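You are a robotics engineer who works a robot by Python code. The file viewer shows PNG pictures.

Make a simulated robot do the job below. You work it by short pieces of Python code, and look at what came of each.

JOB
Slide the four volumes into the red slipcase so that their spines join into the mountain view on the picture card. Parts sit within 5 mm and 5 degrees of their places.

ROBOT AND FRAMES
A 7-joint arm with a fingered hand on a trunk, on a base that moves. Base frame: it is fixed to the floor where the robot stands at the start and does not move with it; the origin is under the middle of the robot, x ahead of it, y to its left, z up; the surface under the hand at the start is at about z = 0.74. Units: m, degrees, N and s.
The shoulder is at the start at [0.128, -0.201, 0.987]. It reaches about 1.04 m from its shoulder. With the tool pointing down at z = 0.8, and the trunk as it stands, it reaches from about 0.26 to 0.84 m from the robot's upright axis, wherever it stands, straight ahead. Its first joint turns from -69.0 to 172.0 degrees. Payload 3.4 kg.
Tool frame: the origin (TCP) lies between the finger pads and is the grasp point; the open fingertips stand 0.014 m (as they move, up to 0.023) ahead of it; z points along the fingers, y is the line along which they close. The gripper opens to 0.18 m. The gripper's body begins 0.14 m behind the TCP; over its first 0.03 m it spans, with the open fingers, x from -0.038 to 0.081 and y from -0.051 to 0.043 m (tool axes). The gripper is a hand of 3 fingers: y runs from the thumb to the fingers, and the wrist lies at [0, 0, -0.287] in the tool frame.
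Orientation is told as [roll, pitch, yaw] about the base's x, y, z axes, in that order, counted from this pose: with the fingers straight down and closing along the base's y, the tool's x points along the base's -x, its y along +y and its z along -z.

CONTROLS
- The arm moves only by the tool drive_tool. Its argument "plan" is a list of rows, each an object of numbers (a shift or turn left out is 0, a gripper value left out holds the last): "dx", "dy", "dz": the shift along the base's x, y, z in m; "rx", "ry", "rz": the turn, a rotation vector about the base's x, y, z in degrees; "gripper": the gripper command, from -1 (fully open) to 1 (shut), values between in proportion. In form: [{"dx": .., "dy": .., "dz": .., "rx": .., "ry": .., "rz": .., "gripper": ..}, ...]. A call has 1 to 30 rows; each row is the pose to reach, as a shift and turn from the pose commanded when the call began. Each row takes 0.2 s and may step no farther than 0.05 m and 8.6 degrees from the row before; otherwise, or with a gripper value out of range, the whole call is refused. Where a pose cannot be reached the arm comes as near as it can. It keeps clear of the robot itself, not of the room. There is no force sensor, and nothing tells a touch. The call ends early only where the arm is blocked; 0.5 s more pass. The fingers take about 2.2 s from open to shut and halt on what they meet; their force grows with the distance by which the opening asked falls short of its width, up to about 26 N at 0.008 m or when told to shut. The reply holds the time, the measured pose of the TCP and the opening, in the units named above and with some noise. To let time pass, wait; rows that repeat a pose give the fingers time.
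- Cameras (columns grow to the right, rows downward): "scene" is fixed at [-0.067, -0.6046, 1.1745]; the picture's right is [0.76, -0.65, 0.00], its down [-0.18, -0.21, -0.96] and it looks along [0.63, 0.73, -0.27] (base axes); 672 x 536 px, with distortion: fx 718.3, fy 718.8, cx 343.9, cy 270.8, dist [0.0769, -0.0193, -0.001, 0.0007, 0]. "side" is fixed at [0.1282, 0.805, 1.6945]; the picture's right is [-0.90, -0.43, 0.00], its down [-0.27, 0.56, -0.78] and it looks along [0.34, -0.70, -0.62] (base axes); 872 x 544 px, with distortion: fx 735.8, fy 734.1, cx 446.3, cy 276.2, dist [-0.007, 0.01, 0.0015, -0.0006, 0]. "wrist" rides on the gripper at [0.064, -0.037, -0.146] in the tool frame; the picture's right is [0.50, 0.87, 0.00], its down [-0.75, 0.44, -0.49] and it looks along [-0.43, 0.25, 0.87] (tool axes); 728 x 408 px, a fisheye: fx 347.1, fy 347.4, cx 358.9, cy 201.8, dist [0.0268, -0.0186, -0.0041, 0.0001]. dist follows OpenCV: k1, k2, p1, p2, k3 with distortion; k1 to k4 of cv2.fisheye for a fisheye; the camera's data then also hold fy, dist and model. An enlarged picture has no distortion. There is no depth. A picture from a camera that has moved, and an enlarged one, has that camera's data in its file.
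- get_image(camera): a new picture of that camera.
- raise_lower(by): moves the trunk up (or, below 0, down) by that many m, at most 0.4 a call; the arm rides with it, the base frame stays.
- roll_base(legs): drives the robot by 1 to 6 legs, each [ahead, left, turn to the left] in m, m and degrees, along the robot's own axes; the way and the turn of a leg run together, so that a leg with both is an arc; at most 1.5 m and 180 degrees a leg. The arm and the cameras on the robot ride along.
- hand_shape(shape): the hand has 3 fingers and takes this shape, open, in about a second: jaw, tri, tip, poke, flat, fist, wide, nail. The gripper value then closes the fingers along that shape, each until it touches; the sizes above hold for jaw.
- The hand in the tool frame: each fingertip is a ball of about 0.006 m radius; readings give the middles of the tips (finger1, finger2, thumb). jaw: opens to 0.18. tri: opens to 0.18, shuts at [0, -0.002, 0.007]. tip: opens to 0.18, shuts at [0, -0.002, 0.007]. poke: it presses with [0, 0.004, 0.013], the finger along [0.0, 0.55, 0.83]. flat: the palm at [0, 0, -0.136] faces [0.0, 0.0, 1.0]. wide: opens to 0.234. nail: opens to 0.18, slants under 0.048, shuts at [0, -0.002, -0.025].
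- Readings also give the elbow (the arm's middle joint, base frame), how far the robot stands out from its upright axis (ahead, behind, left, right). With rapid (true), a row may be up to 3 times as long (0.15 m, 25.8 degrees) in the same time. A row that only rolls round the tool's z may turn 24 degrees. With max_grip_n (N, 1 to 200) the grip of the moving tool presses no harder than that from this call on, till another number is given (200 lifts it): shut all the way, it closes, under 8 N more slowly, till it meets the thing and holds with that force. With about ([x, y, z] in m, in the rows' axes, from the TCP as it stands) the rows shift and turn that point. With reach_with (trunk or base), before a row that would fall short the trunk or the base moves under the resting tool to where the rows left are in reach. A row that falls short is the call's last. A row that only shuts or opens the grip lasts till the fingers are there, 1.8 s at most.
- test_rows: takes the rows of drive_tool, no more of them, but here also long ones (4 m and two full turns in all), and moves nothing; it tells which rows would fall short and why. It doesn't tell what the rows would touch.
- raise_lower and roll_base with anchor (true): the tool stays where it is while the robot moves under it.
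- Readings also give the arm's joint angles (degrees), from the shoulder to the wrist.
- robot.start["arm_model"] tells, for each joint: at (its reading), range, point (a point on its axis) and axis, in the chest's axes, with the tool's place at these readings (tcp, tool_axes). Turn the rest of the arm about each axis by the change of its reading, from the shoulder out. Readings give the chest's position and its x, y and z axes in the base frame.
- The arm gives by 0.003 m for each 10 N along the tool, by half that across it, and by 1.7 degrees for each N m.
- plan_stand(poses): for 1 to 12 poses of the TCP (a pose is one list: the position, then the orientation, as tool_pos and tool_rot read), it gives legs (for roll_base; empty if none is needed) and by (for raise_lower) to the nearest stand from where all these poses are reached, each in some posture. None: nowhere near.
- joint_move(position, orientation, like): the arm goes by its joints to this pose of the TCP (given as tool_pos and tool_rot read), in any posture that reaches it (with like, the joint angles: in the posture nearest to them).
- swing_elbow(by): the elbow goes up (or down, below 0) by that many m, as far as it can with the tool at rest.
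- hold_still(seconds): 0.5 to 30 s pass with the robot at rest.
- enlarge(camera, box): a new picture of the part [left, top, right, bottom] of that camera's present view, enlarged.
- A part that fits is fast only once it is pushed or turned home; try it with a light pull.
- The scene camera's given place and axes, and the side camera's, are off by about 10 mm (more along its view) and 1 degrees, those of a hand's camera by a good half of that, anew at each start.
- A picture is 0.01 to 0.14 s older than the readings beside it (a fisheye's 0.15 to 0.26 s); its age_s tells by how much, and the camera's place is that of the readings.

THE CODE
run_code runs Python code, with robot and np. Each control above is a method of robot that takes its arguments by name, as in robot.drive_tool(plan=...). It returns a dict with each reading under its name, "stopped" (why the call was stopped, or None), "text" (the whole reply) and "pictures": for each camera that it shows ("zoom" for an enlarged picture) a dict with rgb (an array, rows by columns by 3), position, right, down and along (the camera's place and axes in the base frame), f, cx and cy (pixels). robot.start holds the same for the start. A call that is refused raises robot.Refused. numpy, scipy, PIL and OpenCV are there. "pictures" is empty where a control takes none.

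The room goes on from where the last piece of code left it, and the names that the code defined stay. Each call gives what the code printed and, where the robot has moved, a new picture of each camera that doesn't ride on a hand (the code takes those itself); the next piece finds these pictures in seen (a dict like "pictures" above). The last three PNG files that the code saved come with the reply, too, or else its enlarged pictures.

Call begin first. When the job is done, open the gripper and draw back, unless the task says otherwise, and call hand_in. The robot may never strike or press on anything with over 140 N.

Request:
begin()

```text
The code runs in /workdir/runs/start0.
time: 0.0
tool_pos: [0.3821, -0.2764, 1.0556]
tool_rot: [0.2, 0.1, -0.1]
gripper_width: 0.1801
shape: jaw
fingertips: [[0.0834, 0.0481, 0.0074], [-0.0841, 0.0481, 0.0075], [0.0005, -0.0963, 0.0058]]
joint angles: [36.0, 135.1, 16.1, 111.0, -36.7, 99.0, 116.3]
elbow: [0.0871, -0.4673, 1.2639]
trunk travel left (down, up): [-0.1, 0.442]
robot x, y, heading: [-0.0003, -0.0008, 0.0]
stands out: [0.474, 0.256, 0.239, 0.558]
chest position: [0.1128, -0.0033, 0.9937]
chest axes: [[0.9301, 0.0018, -0.3673], [0.0, 1.0, 0.0048], [0.3673, -0.0044, 0.9301]]
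at 0 s; pictures: scene, side
```

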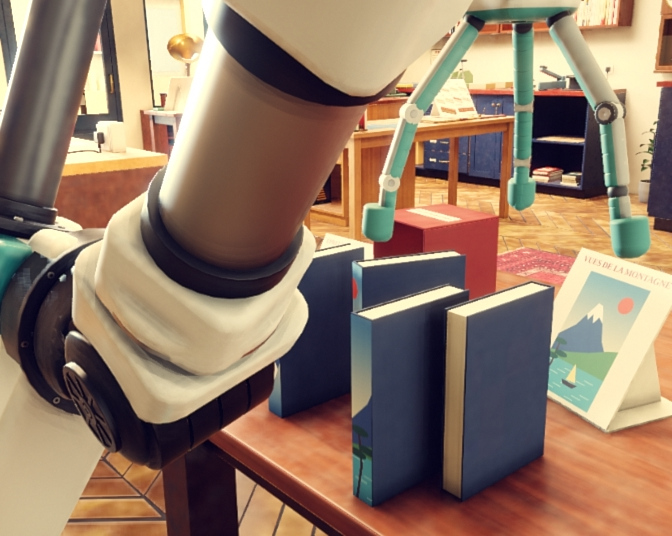

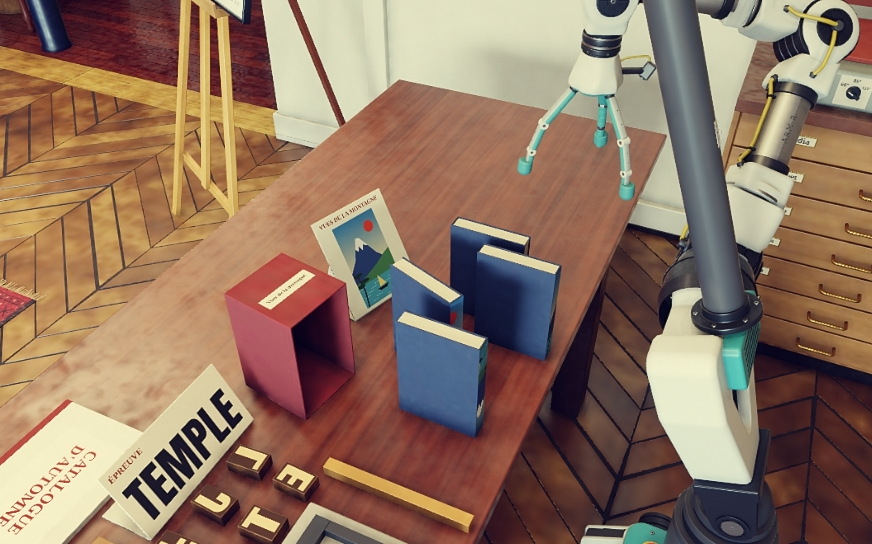

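```python
from PIL import Image
import cv2, json
print(robot.start.keys())
print(robot.start['arm_model'])
def save(p,name):
    Image.fromarray(np.asarray(p['rgb']).astype(np.uint8)).save(name)
r=robot.get_image(camera='wrist'); print(r['text']); print({k:v for k,v in r['pictures']['wrist'].items() if k!='rgb'})
save(r['pictures']['wrist'],'w0.png')
r=robot.enlarge(camera='side',box=[200,170,600,450]); save(r['pictures']['zoom'],'z1.png'); print({k:v for k,v in r['pictures']['zoom'].items() if k!='rgb'}, r['pictures']['zoom']['rgb'].shape)
r=robot.enlarge(camera='scene',box=[260,190,672,536]); save(r['pictures']['zoom'],'z2.png')
```

```text
dict_keys(['stopped', 'text', 'time', 'tool_pos', 'tool_rot', 'gripper_width', 'shape', 'fingertips', 'joint angles', 'elbow', 'trunk travel left (down, up)', 'robot x, y, heading', 'stands out', 'chest position', 'chest axes', 'pictures', 'arm_model'])
{'at': [35.98, 135.1, 16.11, 111.03, -36.66, 99.03, 116.3], 'range': [[-66.0, 170.0], [-23.0, 147.0], [-147.0, 147.0], [2.0, 144.0], [-164.0, 164.0], [-115.0, 115.0], [-172.0, 172.0]], 'point': [[0.0162, -0.1213, 0.0002], [0.0161, -0.1963, 0.0005], [-0.0323, -0.2774, 0.0669], [-0.124, -0.4603, 0.245], [-0.0419, -0.4293, 0.324], [0.1163, -0.2641, 0.4262], [0.1366, -0.2646, 0.375]], 'axis': [[-0.0017, -1.0, 0.0044], [-0.8072, -0.0012, -0.5903], [-0.4193, -0.7026, 0.5749], [-0.6231, 0.6833, 0.3807], [0.7668, 0.4375, 0.4698], [-0.4075, 0.8972, -0.1703], [0.3695, -0.0085, -0.9292]], 'slides': [False, False, False, False, False, False, False], 'tcp': [0.2224, -0.2665, 0.1593], 'tool_axes': [[-0.9292, 0.0017, -0.3695], [0.0047, 1.0, -0.0073], [0.3695, -0.0085, -0.9292]]}
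taken
{'position': array([ 0.3179, -0.3125,  1.2022]), 'right': array([-0.4983,  0.867 ,  0.0023]), 'down': array([0.7556, 0.433 , 0.4915]), 'along': array([ 0.4251,  0.2467, -0.8708]), 'f': 347.1, 'cx': 358.9, 'cy': 201.8, 'fy': 347.4, 'dist': array([ 0.0268, -0.0186, -0.0041,  0.0001]), 'model': 'fisheye', 'age_s': 0.21}
{'position': array([0.1282, 0.805 , 1.6945]), 'right': array([-0.9018, -0.4321,  0.    ]), 'down': array([-0.2698,  0.5632, -0.781 ]), 'along': array([ 0.3375, -0.7044, -0.6245]), 'f': 1428.1, 'cx': 525.7, 'cy': 207.0, 'age_s': 0.046} (545, 872, 3)
at 0 s; pictures: w0.png, z1.png, z2.png
```

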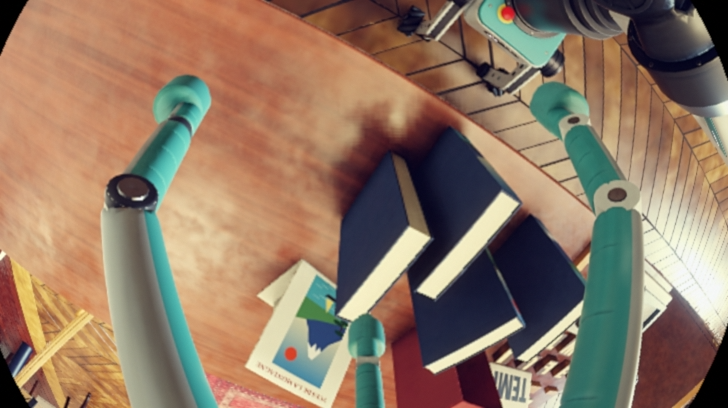

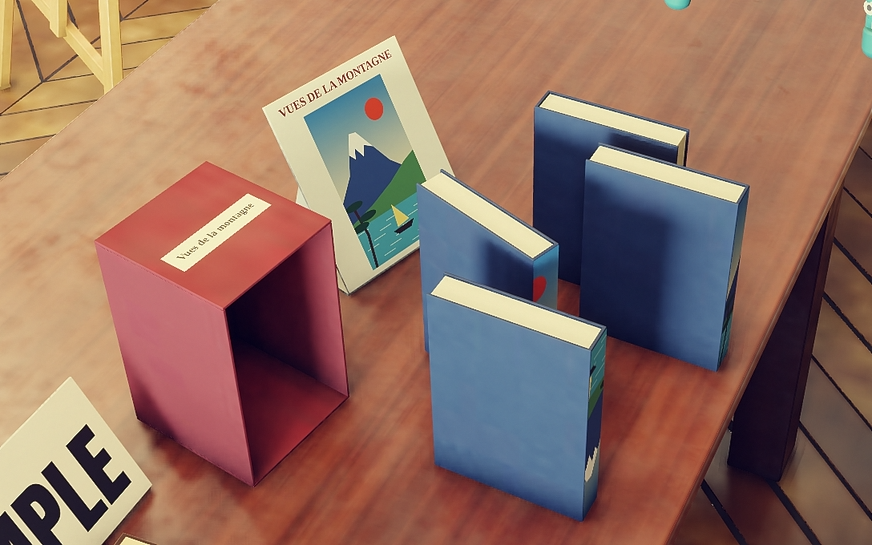

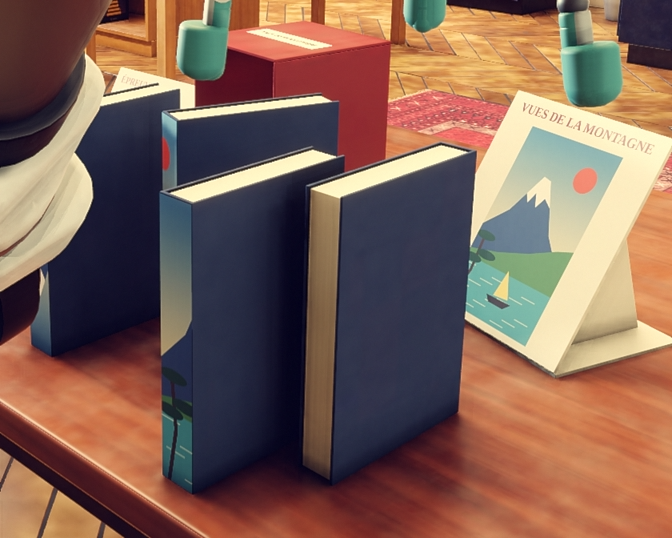

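```python
Z={}
def zoom(cam,box,name):
    r=robot.enlarge(camera=cam,box=box); p=r['pictures']['zoom']; save(p,name+'.png'); Z[name]=p; return p
zoom('side',[300,180,430,320],'card')
zoom('side',[380,200,580,445],'books')
zoom('side',[210,240,380,430],'case')
for k in Z: print(k,{a:b for a,b in Z[k].items() if a!='rgb'},Z[k]['rgb'].shape)
```

```text
card {'position': array([0.1282, 0.805 , 1.6945]), 'right': array([-0.9018, -0.4321,  0.    ]), 'down': array([-0.2698,  0.5632, -0.781 ]), 'along': array([ 0.3375, -0.7044, -0.6245]), 'f': 2855.5, 'cx': 751.6, 'cy': 374.4, 'age_s': 0.046} (545, 872, 3)
books {'position': array([0.1282, 0.805 , 1.6945]), 'right': array([-0.9018, -0.4321,  0.    ]), 'down': array([-0.2698,  0.5632, -0.781 ]), 'along': array([ 0.3375, -0.7044, -0.6245]), 'f': 1632.5, 'cx': 361.0, 'cy': 169.7, 'age_s': 0.046} (545, 872, 3)
case {'position': array([0.1282, 0.805 , 1.6945]), 'right': array([-0.9018, -0.4321,  0.    ]), 'down': array([-0.2698,  0.5632, -0.781 ]), 'along': array([ 0.3375, -0.7044, -0.6245]), 'f': 2105.4, 'cx': 868.9, 'cy': 104.0, 'age_s': 0.046} (545, 872, 3)
at 0 s; pictures: card.png, books.png, case.png
```

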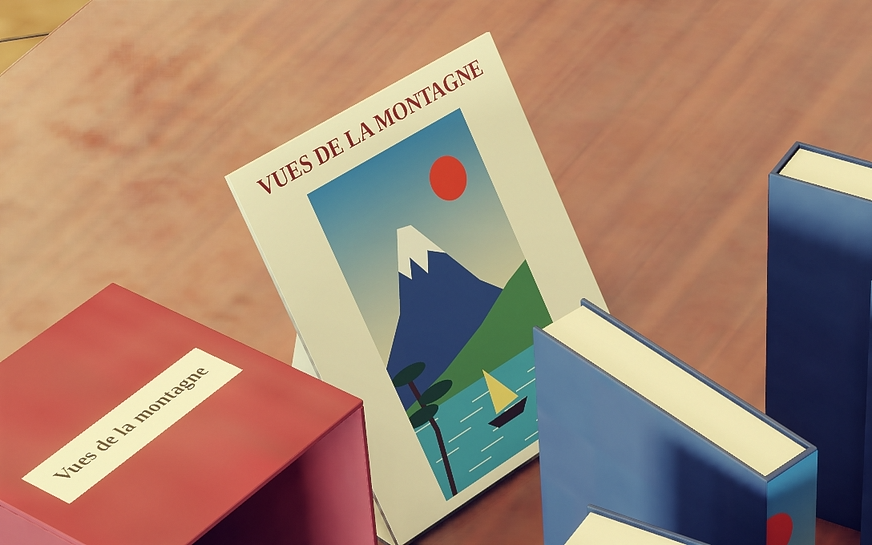

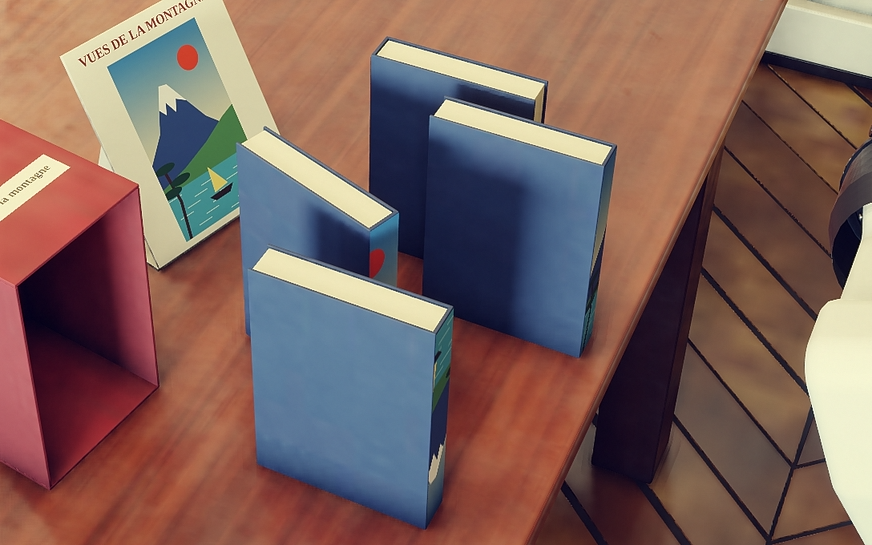

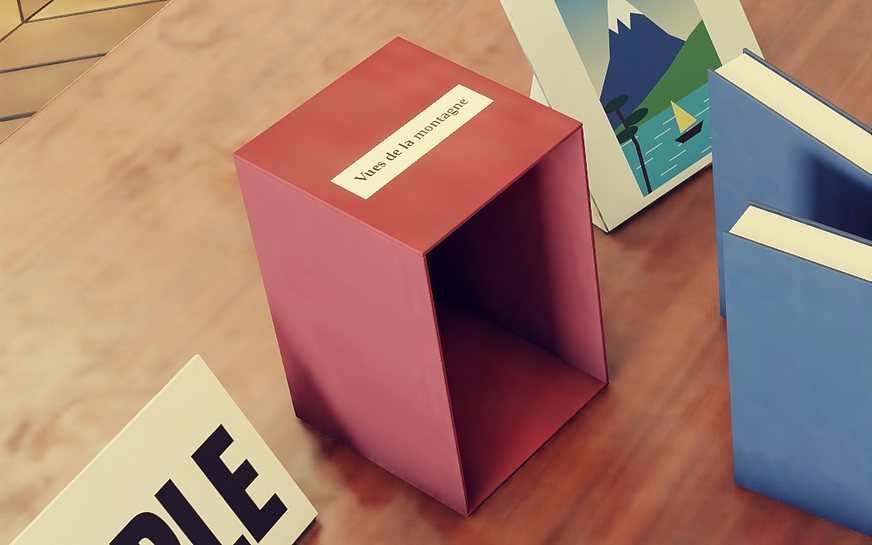

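```python
from scipy.spatial.transform import Rotation as Rot
from scipy.optimize import least_squares
def camR(p):
    R=np.array([p['right'],p['down'],p['along']],float)
    u,s,vt=np.linalg.svd(R); return u@vt
def ray(p,uv):
    uv=np.array(uv,float).reshape(-1,1,2)
    K=np.array([[p['f'],0,p['cx']],[0,p.get('fy',p['f']),p['cy']],[0,0,1]])
    if p.get('model')=='fisheye':
        x=(uv[:,0,0]-p['cx'])/p['f']; y=(uv[:,0,1]-p['cy'])/p.get('fy',p['f'])
        td=np.hypot(x,y); th=td.copy(); k=p['dist']
        for _ in range(20):
            th=td/(1+k[0]*th**2+k[1]*th**4+k[2]*th**6+k[3]*th**8)
        s=np.sin(th)/np.maximum(td,1e-9)
        d=np.stack([x*s,y*s,np.cos(th)],1)
    else:
        if 'dist' in p: n=cv2.undistortPoints(uv,K,np.array(p['dist'],float)).reshape(-1,2)
        else: n=np.stack([(uv[:,0,0]-p['cx'])/p['f'],(uv[:,0,1]-p['cy'])/p.get('fy',p['f'])],1)
        d=np.c_[n,np.ones(len(n))]
    d=d@camR(p); d/=np.linalg.norm(d,axis=1,keepdims=True)
    return d[0] if len(d)==1 else d
def proj(p,X):
    X=np.array(X,float); one=X.ndim==1; X=X.reshape(-1,3)
    c=(X-p['position'])@camR(p).T
    fy=p.get('fy',p['f'])
    if p.get('model')=='fisheye':
        r=np.hypot(c[:,0],c[:,1]); th=np.arctan2(r,c[:,2]); k=p['dist']
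        td=th*(1+k[0]*th**2+k[1]*th**4+k[2]*th**6+k[3]*th**8)
        o=np.stack([p['f']*td*c[:,0]/r+p['cx'],fy*td*c[:,1]/r+p['cy']],1)
    else:
        x=c[:,0]/c[:,2]; y=c[:,1]/c[:,2]
        if 'dist' in p:
            k1,k2,p1,p2,k3=p['dist']; r2=x*x+y*y; g=1+k1*r2+k2*r2**2+k3*r2**3
            x,y=x*g+2*p1*x*y+p2*(r2+2*x*x), y*g+p1*(r2+2*y*y)+2*p2*x*y
        o=np.stack([p['f']*x+p['cx'],fy*y+p['cy']],1)
    return o[0] if one else o
def onz(p,uv,z):
    d=ray(p,uv); t=(z-p['position'][2])/d[2]; return p['position']+t*d
def tri(obs):
    A=np.zeros((3,3)); b=np.zeros(3)
    for p,uv in obs:
        d=ray(p,uv); M=np.eye(3)-np.outer(d,d); A+=M; b+=M@p['position']
    X=np.linalg.solve(A,b)
    return X,[np.round(proj(p,X)-uv,1) for p,uv in obs]
np.set_printoptions(precision=4,suppress=True,linewidth=150)
def vert(p,ub,ut,z=0.74):
    B=onz(p,ub,z); d=ray(p,ut); t=np.dot(B[:2]-p['position'][:2],d[:2])/np.dot(d[:2],d[:2]); return B,p['position']+t*d
c=Z['case']
for b,t in [((469,516),(425,254)),((608,383),(583,124)),((296,416),(234,154))]: print(vert(c,b,t))
c=Z['books']
for b,t in [((257,463),(250,270)),((426,529),(436,335)),((580,357),(604,166))]: print(vert(c,b,t))
for n,pts in dict(D=[(250,270),(270,247),(454,306),(436,335)],C=[(237,145),(265,127),(399,211),(370,231)],A=[(430,116),(446,97),(617,146),(604,166)],B=[(371,55),(387,37),(548,82)]).items():
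    print(n,[onz(c,u,0.74+0.2) for u in pts])
```

```text
(array([0.6881, 0.1762, 0.74  ]), array([0.6869, 0.1752, 0.9471]))
(array([0.6703, 0.0495, 0.74  ]), array([0.6687, 0.0484, 0.9478]))
(array([0.8283, 0.156 , 0.74  ]), array([0.8273, 0.155 , 0.949 ]))
(array([0.5606, 0.0866, 0.74  ]), array([0.5579, 0.085 , 0.9384]))
(array([0.4185, 0.0887, 0.74  ]), array([0.4169, 0.0881, 0.9385]))
(array([ 0.3762, -0.1276,  0.74  ]), array([ 0.3752, -0.1279,  0.94  ]))
D [array([0.557 , 0.0865, 0.94  ]), array([0.5559, 0.0595, 0.94  ]), array([0.4165, 0.059 , 0.94  ]), array([0.4164, 0.0895, 0.94  ])]
C [array([ 0.6332, -0.0325,  0.94  ]), array([ 0.6248, -0.0614,  0.94  ]), array([ 0.4909, -0.015 ,  0.94  ]), array([0.5002, 0.0138, 0.94  ])]
A [array([ 0.5166, -0.1289,  0.94  ]), array([ 0.5153, -0.1571,  0.94  ]), array([ 0.3743, -0.1552,  0.94  ]), array([ 0.3752, -0.1279,  0.94  ])]
B [array([ 0.593 , -0.1839,  0.94  ]), array([ 0.5923, -0.2131,  0.94  ]), array([ 0.4503, -0.2106,  0.94  ])]
at 0 s; pictures: none, as the robot has not moved
```

```python
import time, pickle
R0=np.diag([-1.,1,-1])
def rpy2R(r): return Rot.from_euler('xyz',r,degrees=True).as_matrix()@R0
def R2rpy(R): return Rot.from_matrix(R@R0).as_euler('xyz',degrees=True)
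S={'last':robot.start,'g':-1.0}
def pose(r=None):
    r=r or S['last']; return np.array(r['tool_pos'],float),rpy2R(r['tool_rot'])
def brief(r):
    print('t',r.get('time'),'pos',r.get('tool_pos'),'rot',r.get('tool_rot'),'w',r.get('gripper_width'),'q',r.get('joint angles'),'elb',r.get('elbow'),'stopped',r.get('stopped'))
def rows_to(p0,Ra,p1,Rb,step=0.03,astep=6,g=None):
    dp=np.array(p1)-p0; rv=Rot.from_matrix(Rb@Ra.T).as_rotvec(degrees=True)
    n=int(max(1,np.ceil(np.linalg.norm(dp)/step),np.ceil(np.linalg.norm(rv)/astep)))
    rows=[]
    for i in range(1,n+1):
        s=i/n; row=dict(zip(['dx','dy','dz','rx','ry','rz'],map(float,np.r_[dp*s,rv*s])))
        if g is not None: row['gripper']=float(g)
        rows.append(row)
    return rows
def go(p1,Rb=None,step=0.03,astep=6,g=None,quiet=False,**kw):
    p0,Ra=pose()
    if Rb is None: Rb=Ra
    rows=rows_to(p0,Ra,p1,Rb,step,astep,g)
    while len(rows)>30:
        r=robot.drive_tool(plan=rows[:25],**kw); S['last']=r
        if r['stopped']: print(r['text']); return r
        p0,Ra=pose(); rows=rows_to(p0,Ra,p1,Rb,step,astep,g)
    r=robot.drive_tool(plan=rows,**kw); S['last']=r
    if g is not None: S['g']=g
    if not quiet: brief(r)
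    if r['stopped']: print(r['text'])
    return r
def test(p1,Rb=None):
    p0,Ra=pose()
    if Rb is None: Rb=Ra
    rows=rows_to(p0,Ra,p1,Rb,0.05,8)
    if len(rows)>30: rows=rows_to(p0,Ra,p1,Rb,0.1,16)
    return robot.test_rows(plan=rows)['text']
for p,e in [((0.5,-0.15,1.06),(0,0,0)),((0.55,0.05,1.06),(0,0,0)),((0.6,0.15,1.06),(0,-25,0)),((0.7,-0.2,1.08),(0,0,90))]:
    print(test(p,rpy2R(e)))
r=robot.get_image(camera='wrist'); print(r.keys())
```

```text
every row is in reach
fingertips at the last pose, as now bent (base frame): [[0.416, -0.101, 1.054], [0.582, -0.101, 1.054], [0.499, -0.245, 1.054]]
would fall short: row 6, 7, 8 (row 6: joint 2 at its end (1 is at the shoulder); short by 0.045 m and 0.0 degrees; another posture of the arm reaches the last pose; with reach_with the robot looks for a place from which the rows are in reach)
fingertips at the last pose, as now bent (base frame): [[0.466, 0.099, 1.054], [0.632, 0.099, 1.054], [0.549, -0.045, 1.054]]
would fall short: row 6, 7, 8, 9, 10 (row 6: joint 2 at its end (1 is at the shoulder); short by 0.035 m and 2.0 degrees; another posture of the arm reaches the last pose; with reach_with the robot looks for a place from which the rows are in reach)
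fingertips at the last pose, as now bent (base frame): [[0.526, 0.199, 1.019], [0.677, 0.199, 1.09], [0.601, 0.055, 1.055]]
would fall short: row 11, 12 (row 11: joint 2, 6 at its end (1 is at the shoulder); short by 0.016 m and 4.0 degrees; another posture of the arm reaches the last pose; with reach_with the robot looks for a place from which the rows are in reach)
fingertips at the last pose, as now bent (base frame): [[0.651, -0.282, 1.074], [0.651, -0.116, 1.074], [0.795, -0.199, 1.074]]
dict_keys(['stopped', 'text', 'taken', 'pictures'])
at 0 s; pictures: scene, side
```

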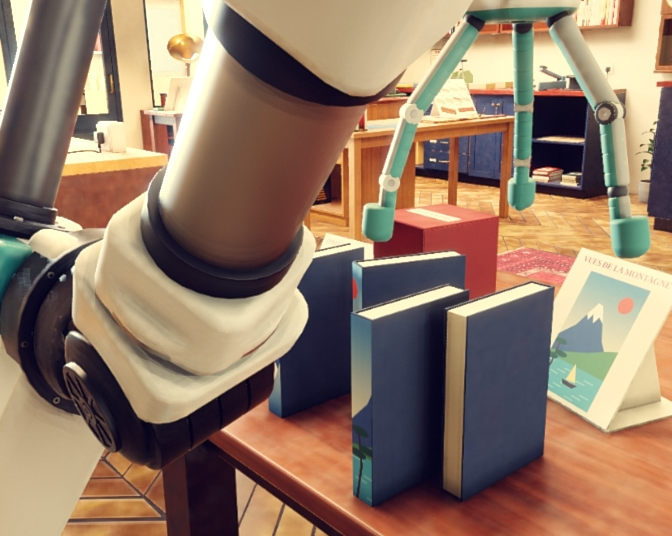

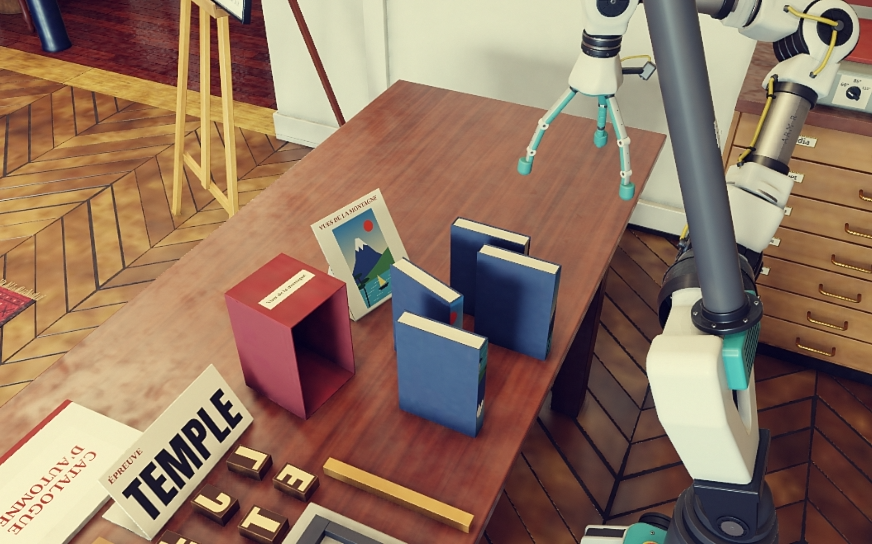

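```python
V=[]
def snap(name=None,settle=True):
    if settle: S['last']=robot.hold_still(seconds=0.5)
    p=robot.get_image(camera='wrist')['pictures']['wrist']; p=dict(p); p['tool']=pose(); V.append(p)
    if name: save(p,name+'.png')
    return p
snap()
r=robot.raise_lower(by=0.2,anchor=True); S['last']=r; print(r['text'])
for p,e in [((0.5,-0.15,1.06),(0,0,0)),((0.55,0.05,1.06),(0,0,0)),((0.6,0.15,1.06),(0,-25,0)),((0.7,-0.2,1.08),(0,0,90))]:
    print(test(p,rpy2R(e)))
```

```text
time: 4.0
tool_pos: [0.3806, -0.2774, 1.0545]
tool_rot: [0.2, 0.2, -0.1]
gripper_width: 0.1801
shape: jaw
fingertips: [[0.0834, 0.0481, 0.0074], [-0.0841, 0.0481, 0.0075], [0.0005, -0.0963, 0.0058]]
joint angles: [-2.9, 134.5, 8.2, 121.1, -50.9, 68.0, 119.5]
elbow: [0.1061, -0.4739, 1.4592]
trunk travel left (down, up): [-0.3, 0.242]
robot x, y, heading: [-0.0003, -0.0008, 0.0]
stands out: [0.474, 0.256, 0.239, 0.565]
chest position: [0.0241, -0.0052, 1.1924]
chest axes: [[0.9972, 0.0004, -0.0745], [0.0, 1.0, 0.0047], [0.0745, -0.0047, 0.9972]]
every row is in reach
fingertips at the last pose, as now bent (base frame): [[0.417, -0.1, 1.054], [0.583, -0.1, 1.055], [0.5, -0.244, 1.055]]
would fall short: row 6, 7, 8 (row 6: joint 1, 2 at its end (1 is at the shoulder); short by 0.031 m and 0.0 degrees; another posture of the arm reaches the last pose; with reach_with the robot looks for a place from which the rows are in reach)
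fingertips at the last pose, as now bent (base frame): [[0.467, 0.1, 1.054], [0.633, 0.1, 1.055], [0.55, -0.044, 1.055]]
would fall short: row 6, 7, 8, 9, 10 (row 6: joint 1, 2 at its end (1 is at the shoulder); short by 0.021 m and 1.0 degrees; another posture of the arm reaches the last pose; with reach_with the robot looks for a place from which the rows are in reach)
fingertips at the last pose, as now bent (base frame): [[0.528, 0.2, 1.02], [0.678, 0.2, 1.091], [0.603, 0.056, 1.056]]
would fall short: row 11, 12 (row 11: joint 1, 2 at its end (1 is at the shoulder); short by 0.007 m and 2.0 degrees; another posture of the arm reaches the last pose; with reach_with the robot looks for a place from which the rows are in reach)
fingertips at the last pose, as now bent (base frame): [[0.652, -0.281, 1.074], [0.652, -0.115, 1.075], [0.796, -0.198, 1.075]]
at 4 s; pictures: scene, side
```

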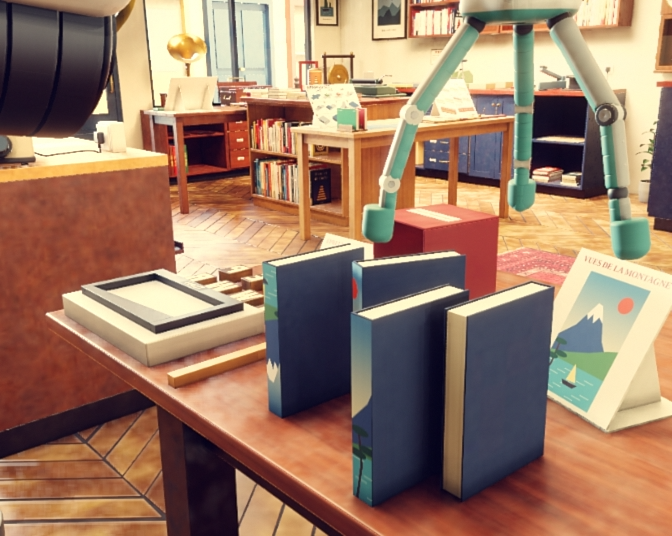

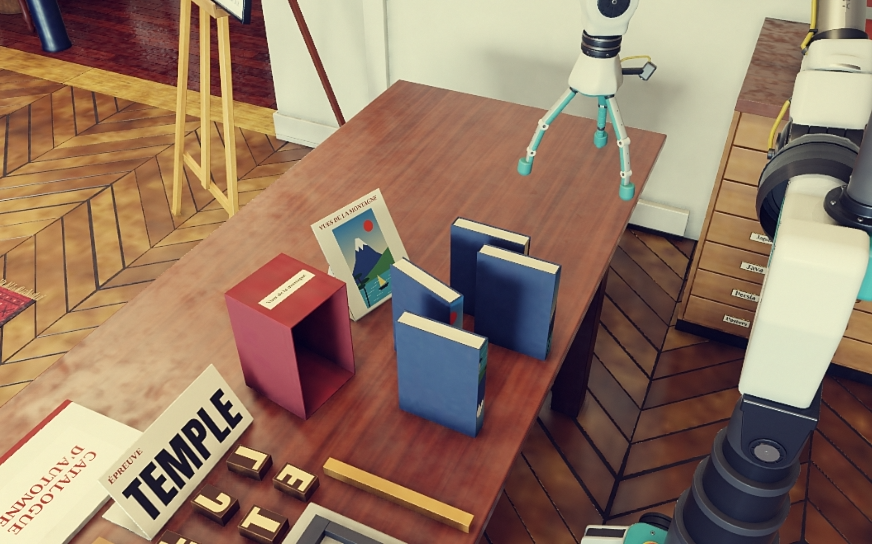

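```python
sc=seen['scene']; sd=seen['side']
print('counter',onz(sc,(165,408),0),onz(sc,(0,457),0))
print('cabinet',onz(sd,(678,328),0),onz(sd,(860,378),0))
print('table',onz(sd,(666,135),0.74),onz(sd,(400,80),0.74),onz(sd,(482,540),0.74),onz(sc,(48,313),0.74),onz(sc,(350,520),0.74))
print('leg',onz(sd,(575,418),0))
print('ruler',onz(sd,(470,531),0.74),onz(sd,(325,472),0.74))
print('card',onz(sd,(355,321),0.74),onz(sc,(608,432),0.74))
AM=robot.start['arm_model']
PT=np.array(AM['point']); AX=np.array(AM['axis']); AX/=np.linalg.norm(AX,axis=1,keepdims=True); AT=np.array(AM['at']); RNG=np.array(AM['range'])
def fk(q,cpos,cax,allpts=False):
    T=np.eye(4); pts=[]
    for i in range(7):
        pts.append(T[:3,:3]@PT[i]+T[:3,3])
        R=Rot.from_rotvec(AX[i]*np.radians(q[i]-AT[i])).as_matrix(); A=np.eye(4); A[:3,:3]=R; A[:3,3]=PT[i]-R@PT[i]; T=T@A
    C=np.array(cax).T
    p=C@(T[:3,:3]@AM['tcp']+T[:3,3])+cpos; R=C@T[:3,:3]@np.array(AM['tool_axes']).T
    if allpts: return p,R,np.array(pts)@C.T+cpos
    return p,R
r=S['last']; p,R,pts=fk(r['joint angles'],r['chest position'],r['chest axes'],True); print(p,R2rpy(R),pts)
```

```text
counter [0.988  1.5936 0.    ] [0.4523 1.629  0.    ]
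cabinet [ 0.2135 -1.1921  0.    ] [-0.3525 -1.2069  0.    ]
table [ 0.3694 -1.0929  0.74  ] [ 1.2001 -1.0974  0.74  ] [0.3358 0.2532 0.74  ] [0.3448 0.6967 0.74  ] [ 0.3469 -0.135   0.74  ]
leg [ 0.4071 -0.662  -0.    ]
ruler [0.3572 0.2475 0.74  ] [0.603  0.2512 0.74  ]
card [ 0.743  -0.0704  0.74  ] [ 0.7071 -0.2059  0.74  ]
[ 0.378  -0.2726  1.0559] [-0.1184  0.0146 -0.2046] [[ 0.0403 -0.1265  1.1908]
 [ 0.0402 -0.2015  1.1908]
 [ 0.0499 -0.2839  1.2711]
 [ 0.1045 -0.4729  1.4578]
 [ 0.2152 -0.4393  1.434 ]
 [ 0.3781 -0.2721  1.3431]
 [ 0.378  -0.2722  1.288 ]]
at 4 s; pictures: none, as the robot has not moved
```

```python
def grip(g,n=1,**kw):
    r=robot.drive_tool(plan=[{'gripper':float(g)}]*n,**kw); S['last']=r; S['g']=g
    print('g',g,'w',r['gripper_width'],'tips',r['fingertips'],'pos',r['tool_pos'],'rot',r['tool_rot'],r['stopped']); return r
for g in [-0.5,0,0.3,0.5,0.65]: grip(g)
zoom('scene',[400,0,672,280],'hand_sc')
zoom('side',[500,0,700,220],'hand_sd')
snap('w1')
```

```text
g -0.5 w 0.1344 tips [[0.0641, 0.0372, 0.0066], [-0.064, 0.0382, 0.0078], [0.0, -0.074, 0.0063]] pos [0.3818, -0.2746, 1.0569] rot [0.2, 0.1, -0.1] None
g 0 w 0.0894 tips [[0.0445, 0.0251, 0.0075], [-0.0431, 0.0266, 0.0068], [0.0, -0.051, 0.0067]] pos [0.3814, -0.2745, 1.0567] rot [0.2, 0.1, -0.1] None
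g 0.3 w 0.062 tips [[0.0319, 0.0189, 0.0072], [-0.0318, 0.0185, 0.0071], [-0.0004, -0.0367, 0.0066]] pos [0.3814, -0.2745, 1.0567] rot [0.2, 0.1, -0.1] None
g 0.5 w 0.0446 tips [[0.0239, 0.0144, 0.007], [-0.0237, 0.0138, 0.0069], [0.0007, -0.0292, 0.0065]] pos [0.3814, -0.2745, 1.0568] rot [0.2, 0.1, -0.1] None
g 0.65 w 0.0324 tips [[0.0183, 0.0103, 0.0075], [-0.0196, 0.0113, 0.0063], [0.0005, -0.0222, 0.0067]] pos [0.3814, -0.2745, 1.0568] rot [0.2, 0.1, -0.1] None
at 12 s; pictures: scene, side, hand_sc.png, hand_sd.png, w1.png
```

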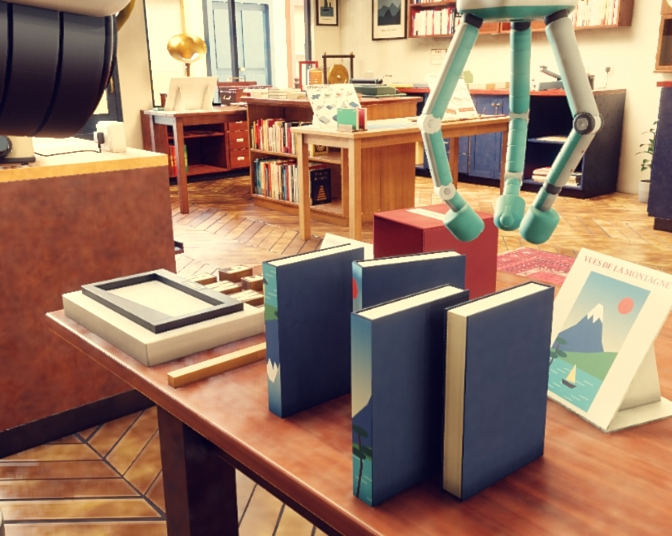

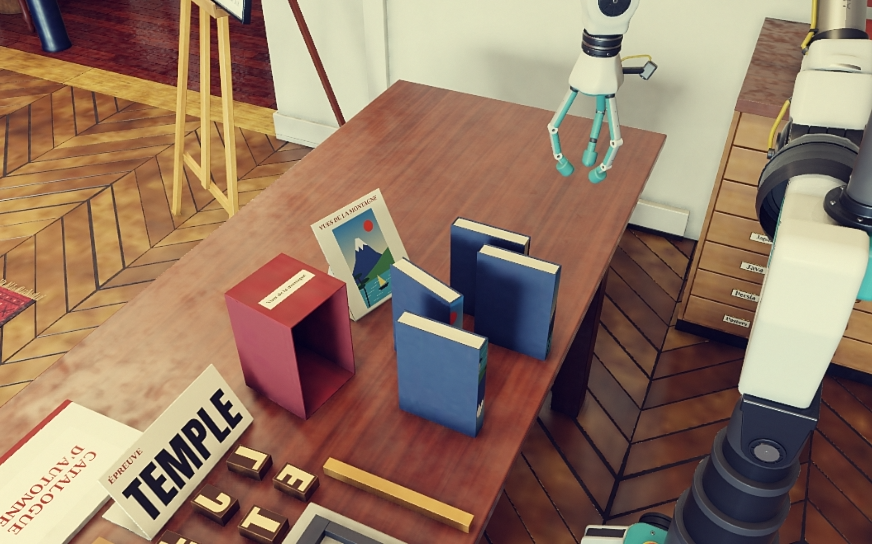

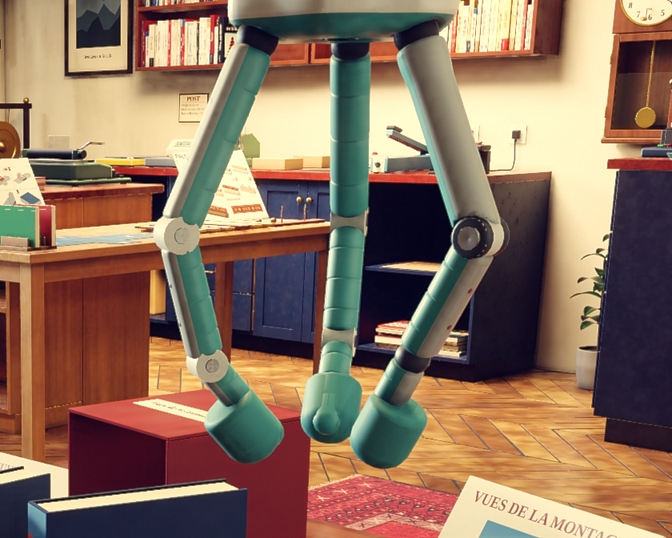

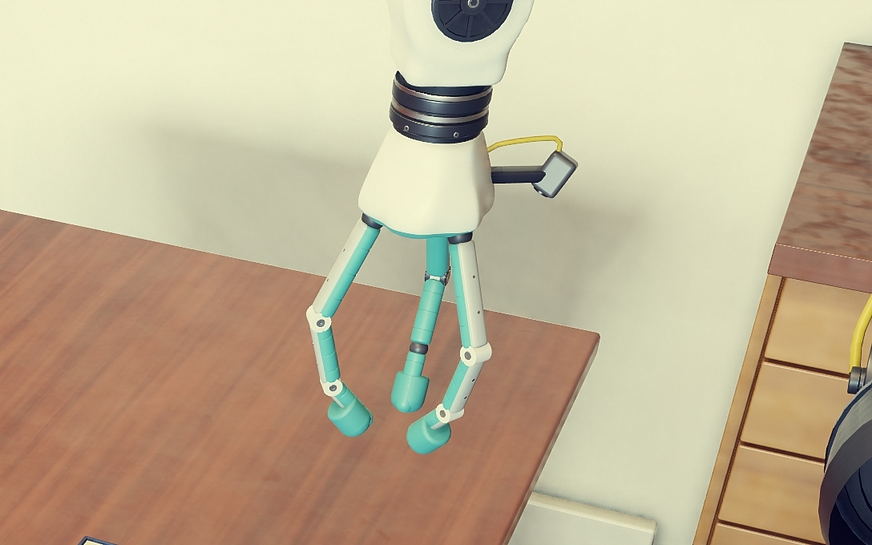

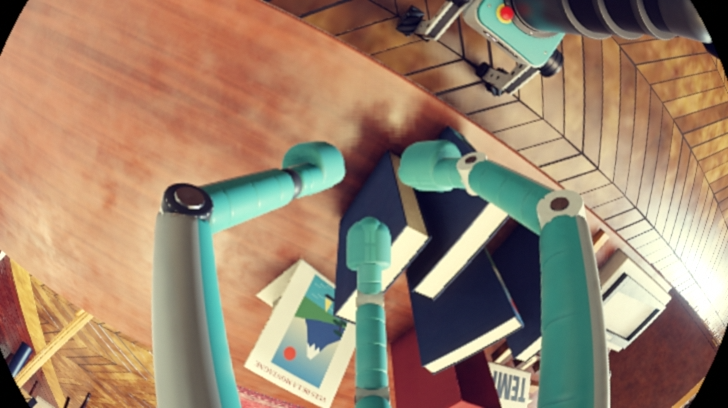

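```python
V.pop()
grip(-1)
views=[((0.45,-0.2,1.06),(0,0,0)),((0.55,-0.12,1.06),(0,-15,20)),((0.6,-0.1,1.08),(20,0,60)),((0.65,-0.25,1.08),(0,0,120)),((0.7,-0.22,1.08),(0,0,175))]
for i,(p,e) in enumerate(views):
    t=test(p,rpy2R(e)); print(t.split('\n')[0])
    if 'every row' in t:
        go(p,rpy2R(e)); snap('v%d'%i)
```

```text
g -1 w 0.1799 tips [[0.0832, 0.0483, 0.0078], [-0.0826, 0.0471, 0.0075], [-0.0004, -0.0964, 0.0068]] pos [0.3814, -0.2745, 1.0568] rot [0.2, 0.1, -0.1] None
every row is in reach
t 14.7 pos [0.4494, -0.2005, 1.0599] rot [0.1, 0.1, -0.1] w 0.1799 q [-24.3, 138.1, 32.2, 110.2, -52.3, 72.0, 129.5] elb [0.2059, -0.4464, 1.4404] stopped None
every row is in reach
t 17.0 pos [0.5505, -0.121, 1.0608] rot [-0.6, -15.1, 20.1] w 0.1799 q [-39.0, 140.9, 50.6, 103.5, -65.7, 65.2, 121.1] elb [0.2725, -0.4246, 1.4064] stopped None
would fall short: row 6, 7 (row 6: joint 1, 2 at its end (1 is at the shoulder); short by 0.006 m and 5.0 degrees; another posture of the arm reaches the last pose; with reach_with the robot looks for a place from which the rows are in reach)
every row is in reach
t 21.5 pos [0.6499, -0.2485, 1.0801] rot [0.2, 0.2, 120.1] w 0.1799 q [-54.7, 143.5, 59.9, 64.2, -64.0, 91.9, -8.4] elb [0.3298, -0.4057, 1.3454] stopped None
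would fall short: row 5, 6, 7 (row 5: joint 1, 2 at its end (1 is at the shoulder); short by 0.006 m and 4.0 degrees; another posture of the arm reaches the last pose; with reach_with the robot looks for a place from which the rows are in reach)
at 22 s; pictures: scene, side, v0.png, v1.png, v3.png
```

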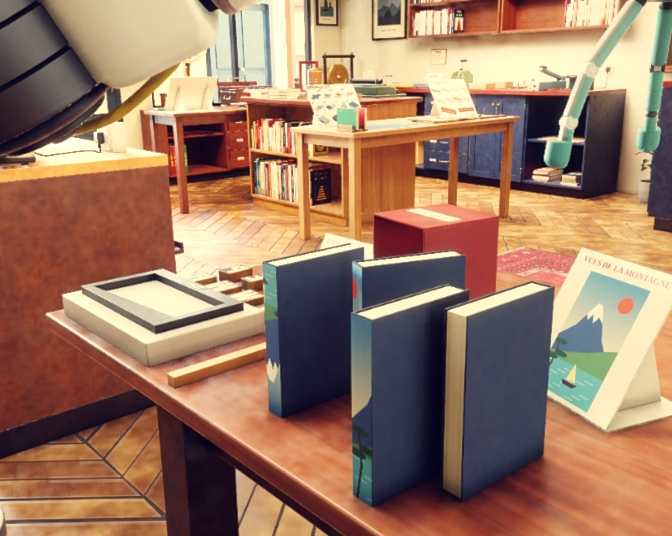

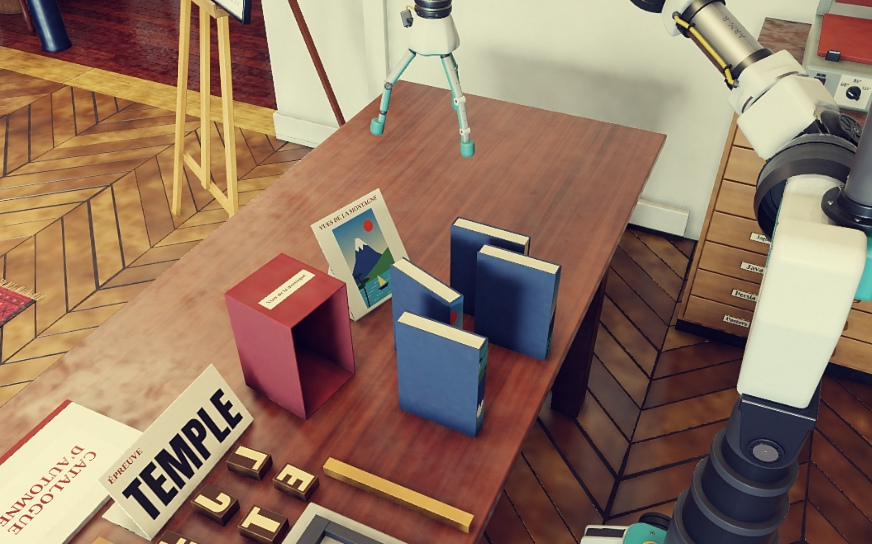

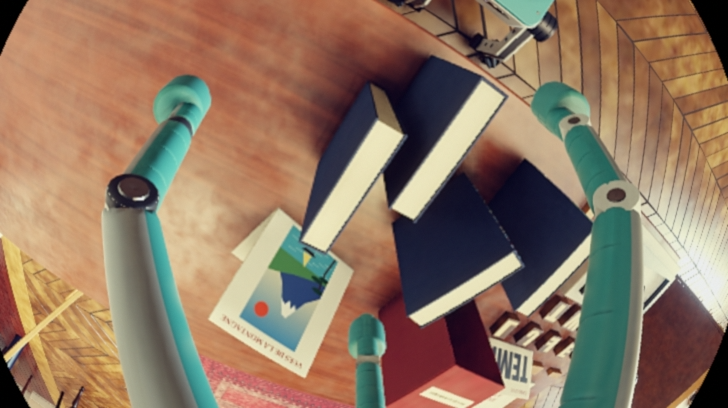

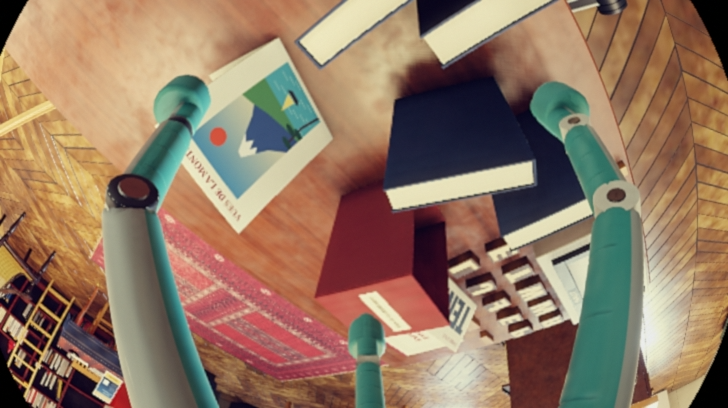

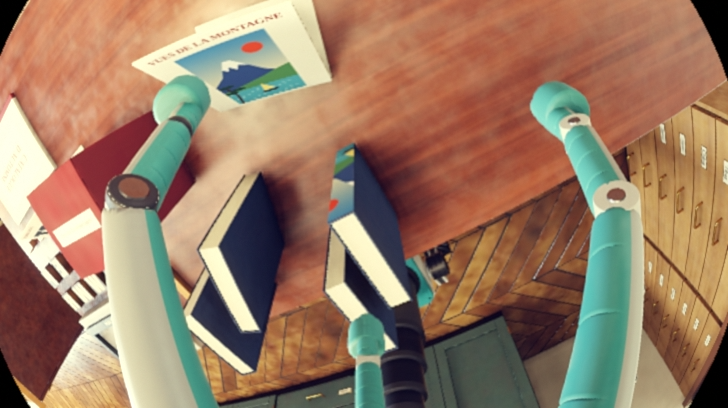

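```python
p=V[-1]
for uv in [(503,313),(425,345),(290,388)]: print(onz(p,uv,0))
zoom('wrist',[290,130,430,320],'Bsp')
zoom('scene',[240,240,400,420],'Dsp')
zoom('wrist',[280,280,560,408],'behind')
```

```text
[-0.9051 -0.2804  0.    ]
[-0.9046  0.2023  0.    ]
[-0.918   1.1952  0.    ]
at 22 s; pictures: Bsp.png, Dsp.png, behind.png
```

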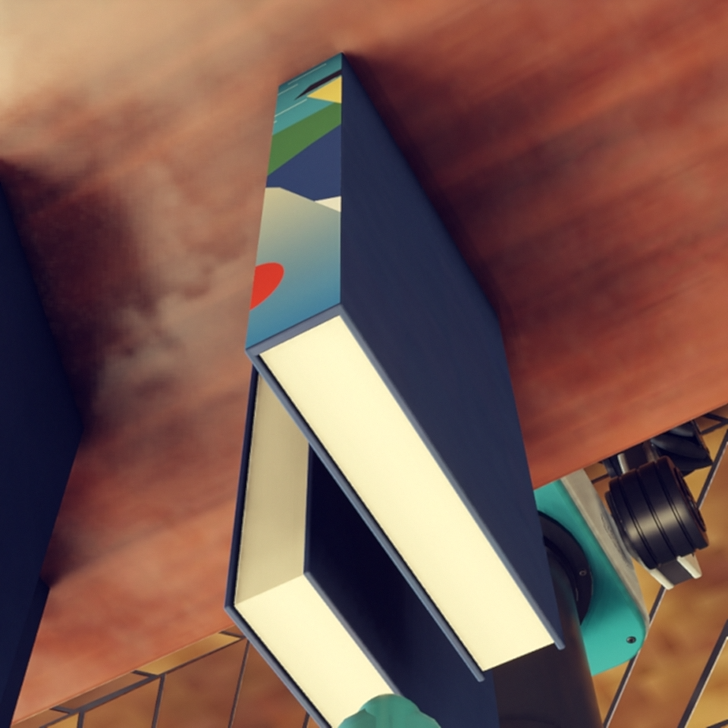

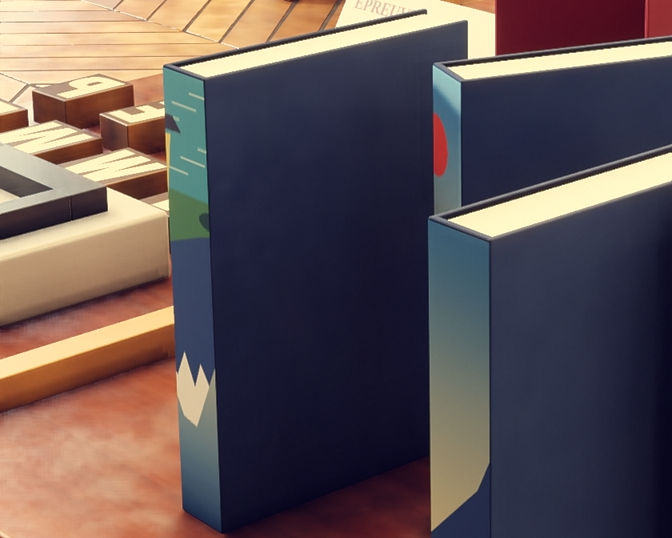

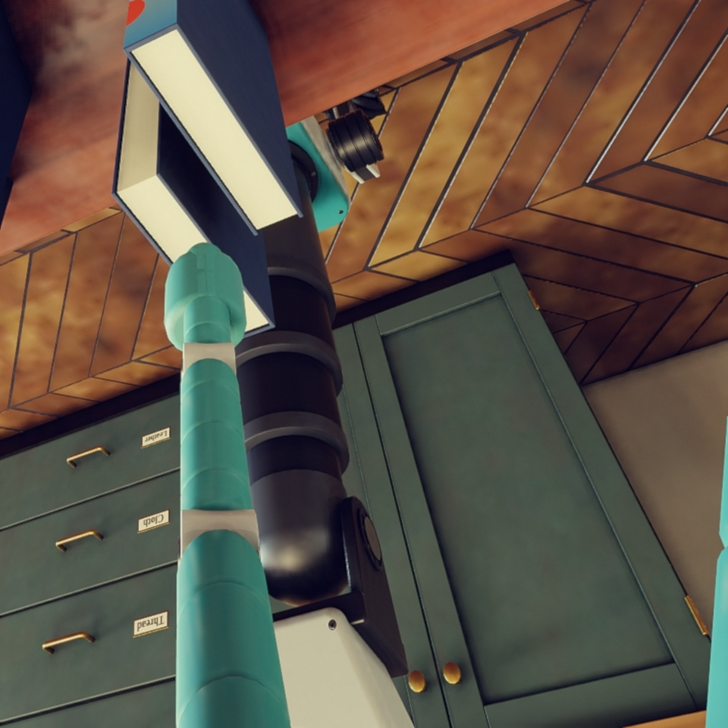

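```python
r=robot.swing_elbow(by=-0.12); S['last']=r; brief(r)
snap()
views=[((0.6,-0.2,1.08),(0,-10,80)),((0.56,-0.1,1.09),(20,-15,50)),((0.55,-0.05,1.1),(25,0,0)),((0.5,-0.05,1.08),(10,-30,0)),((0.55,-0.1,1.1),(20,-10,-40)),((0.5,-0.3,1.06),(25,-20,0))]
for i,(p,e) in enumerate(views):
    t=test(p,rpy2R(e)); print(t.split('\n')[0])
    if 'every row' in t:
        go(p,rpy2R(e)); snap('v%d'%i)
print(len(V))
```

```text
t 23.4 pos [0.6493, -0.2494, 1.0815] rot [0.2, 0.1, 120.0] w 0.1799 q [-64.3, 141.2, 80.4, 63.2, -77.4, 101.0, -5.7] elb [0.3444, -0.4167, 1.2992] stopped None
every row is in reach
t 25.9 pos [0.5983, -0.2005, 1.0795] rot [0.0, -10.0, 79.9] w 0.1799 q [-52.7, 135.0, 63.3, 80.2, -60.2, 85.3, 40.0] elb [0.2941, -0.4533, 1.3329] stopped None
every row is in reach
t 28.2 pos [0.5618, -0.0993, 1.0909] rot [19.8, -15.2, 50.4] w 0.1799 q [-54.1, 137.8, 61.5, 82.9, -43.2, 79.2, 68.5] elb [0.309, -0.4366, 1.336] stopped None
every row is in reach
t 31.3 pos [0.5499, -0.0506, 1.1] rot [25.0, 0.0, -0.4] w 0.1799 q [-43.1, 141.4, 50.6, 92.4, -37.6, 65.2, 123.9] elb [0.2913, -0.4214, 1.3786] stopped None
every row is in reach
t 33.5 pos [0.4983, -0.0505, 1.0782] rot [10.0, -29.8, 0.2] w 0.1799 q [-25.2, 145.4, 47.5, 122.3, -76.1, 48.0, 163.0] elb [0.2263, -0.3992, 1.4663] stopped None
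every row is in reach
t 36.2 pos [0.5502, -0.0998, 1.1001] rot [19.9, -9.9, -39.9] w 0.1799 q [-22.7, 147.2, 34.6, 107.2, -51.9, 50.5, 172.7] elb [0.2217, -0.3928, 1.4699] stopped None
every row is in reach
t 38.9 pos [0.5005, -0.2995, 1.0604] rot [25.2, -20.3, -0.2] w 0.1799 q [-13.9, 99.7, 27.0, 108.2, -61.8, 67.8, 105.3] elb [0.097, -0.5767, 1.2547] stopped None
11
at 39 s; pictures: scene, side, v3.png, v4.png, v5.png
```

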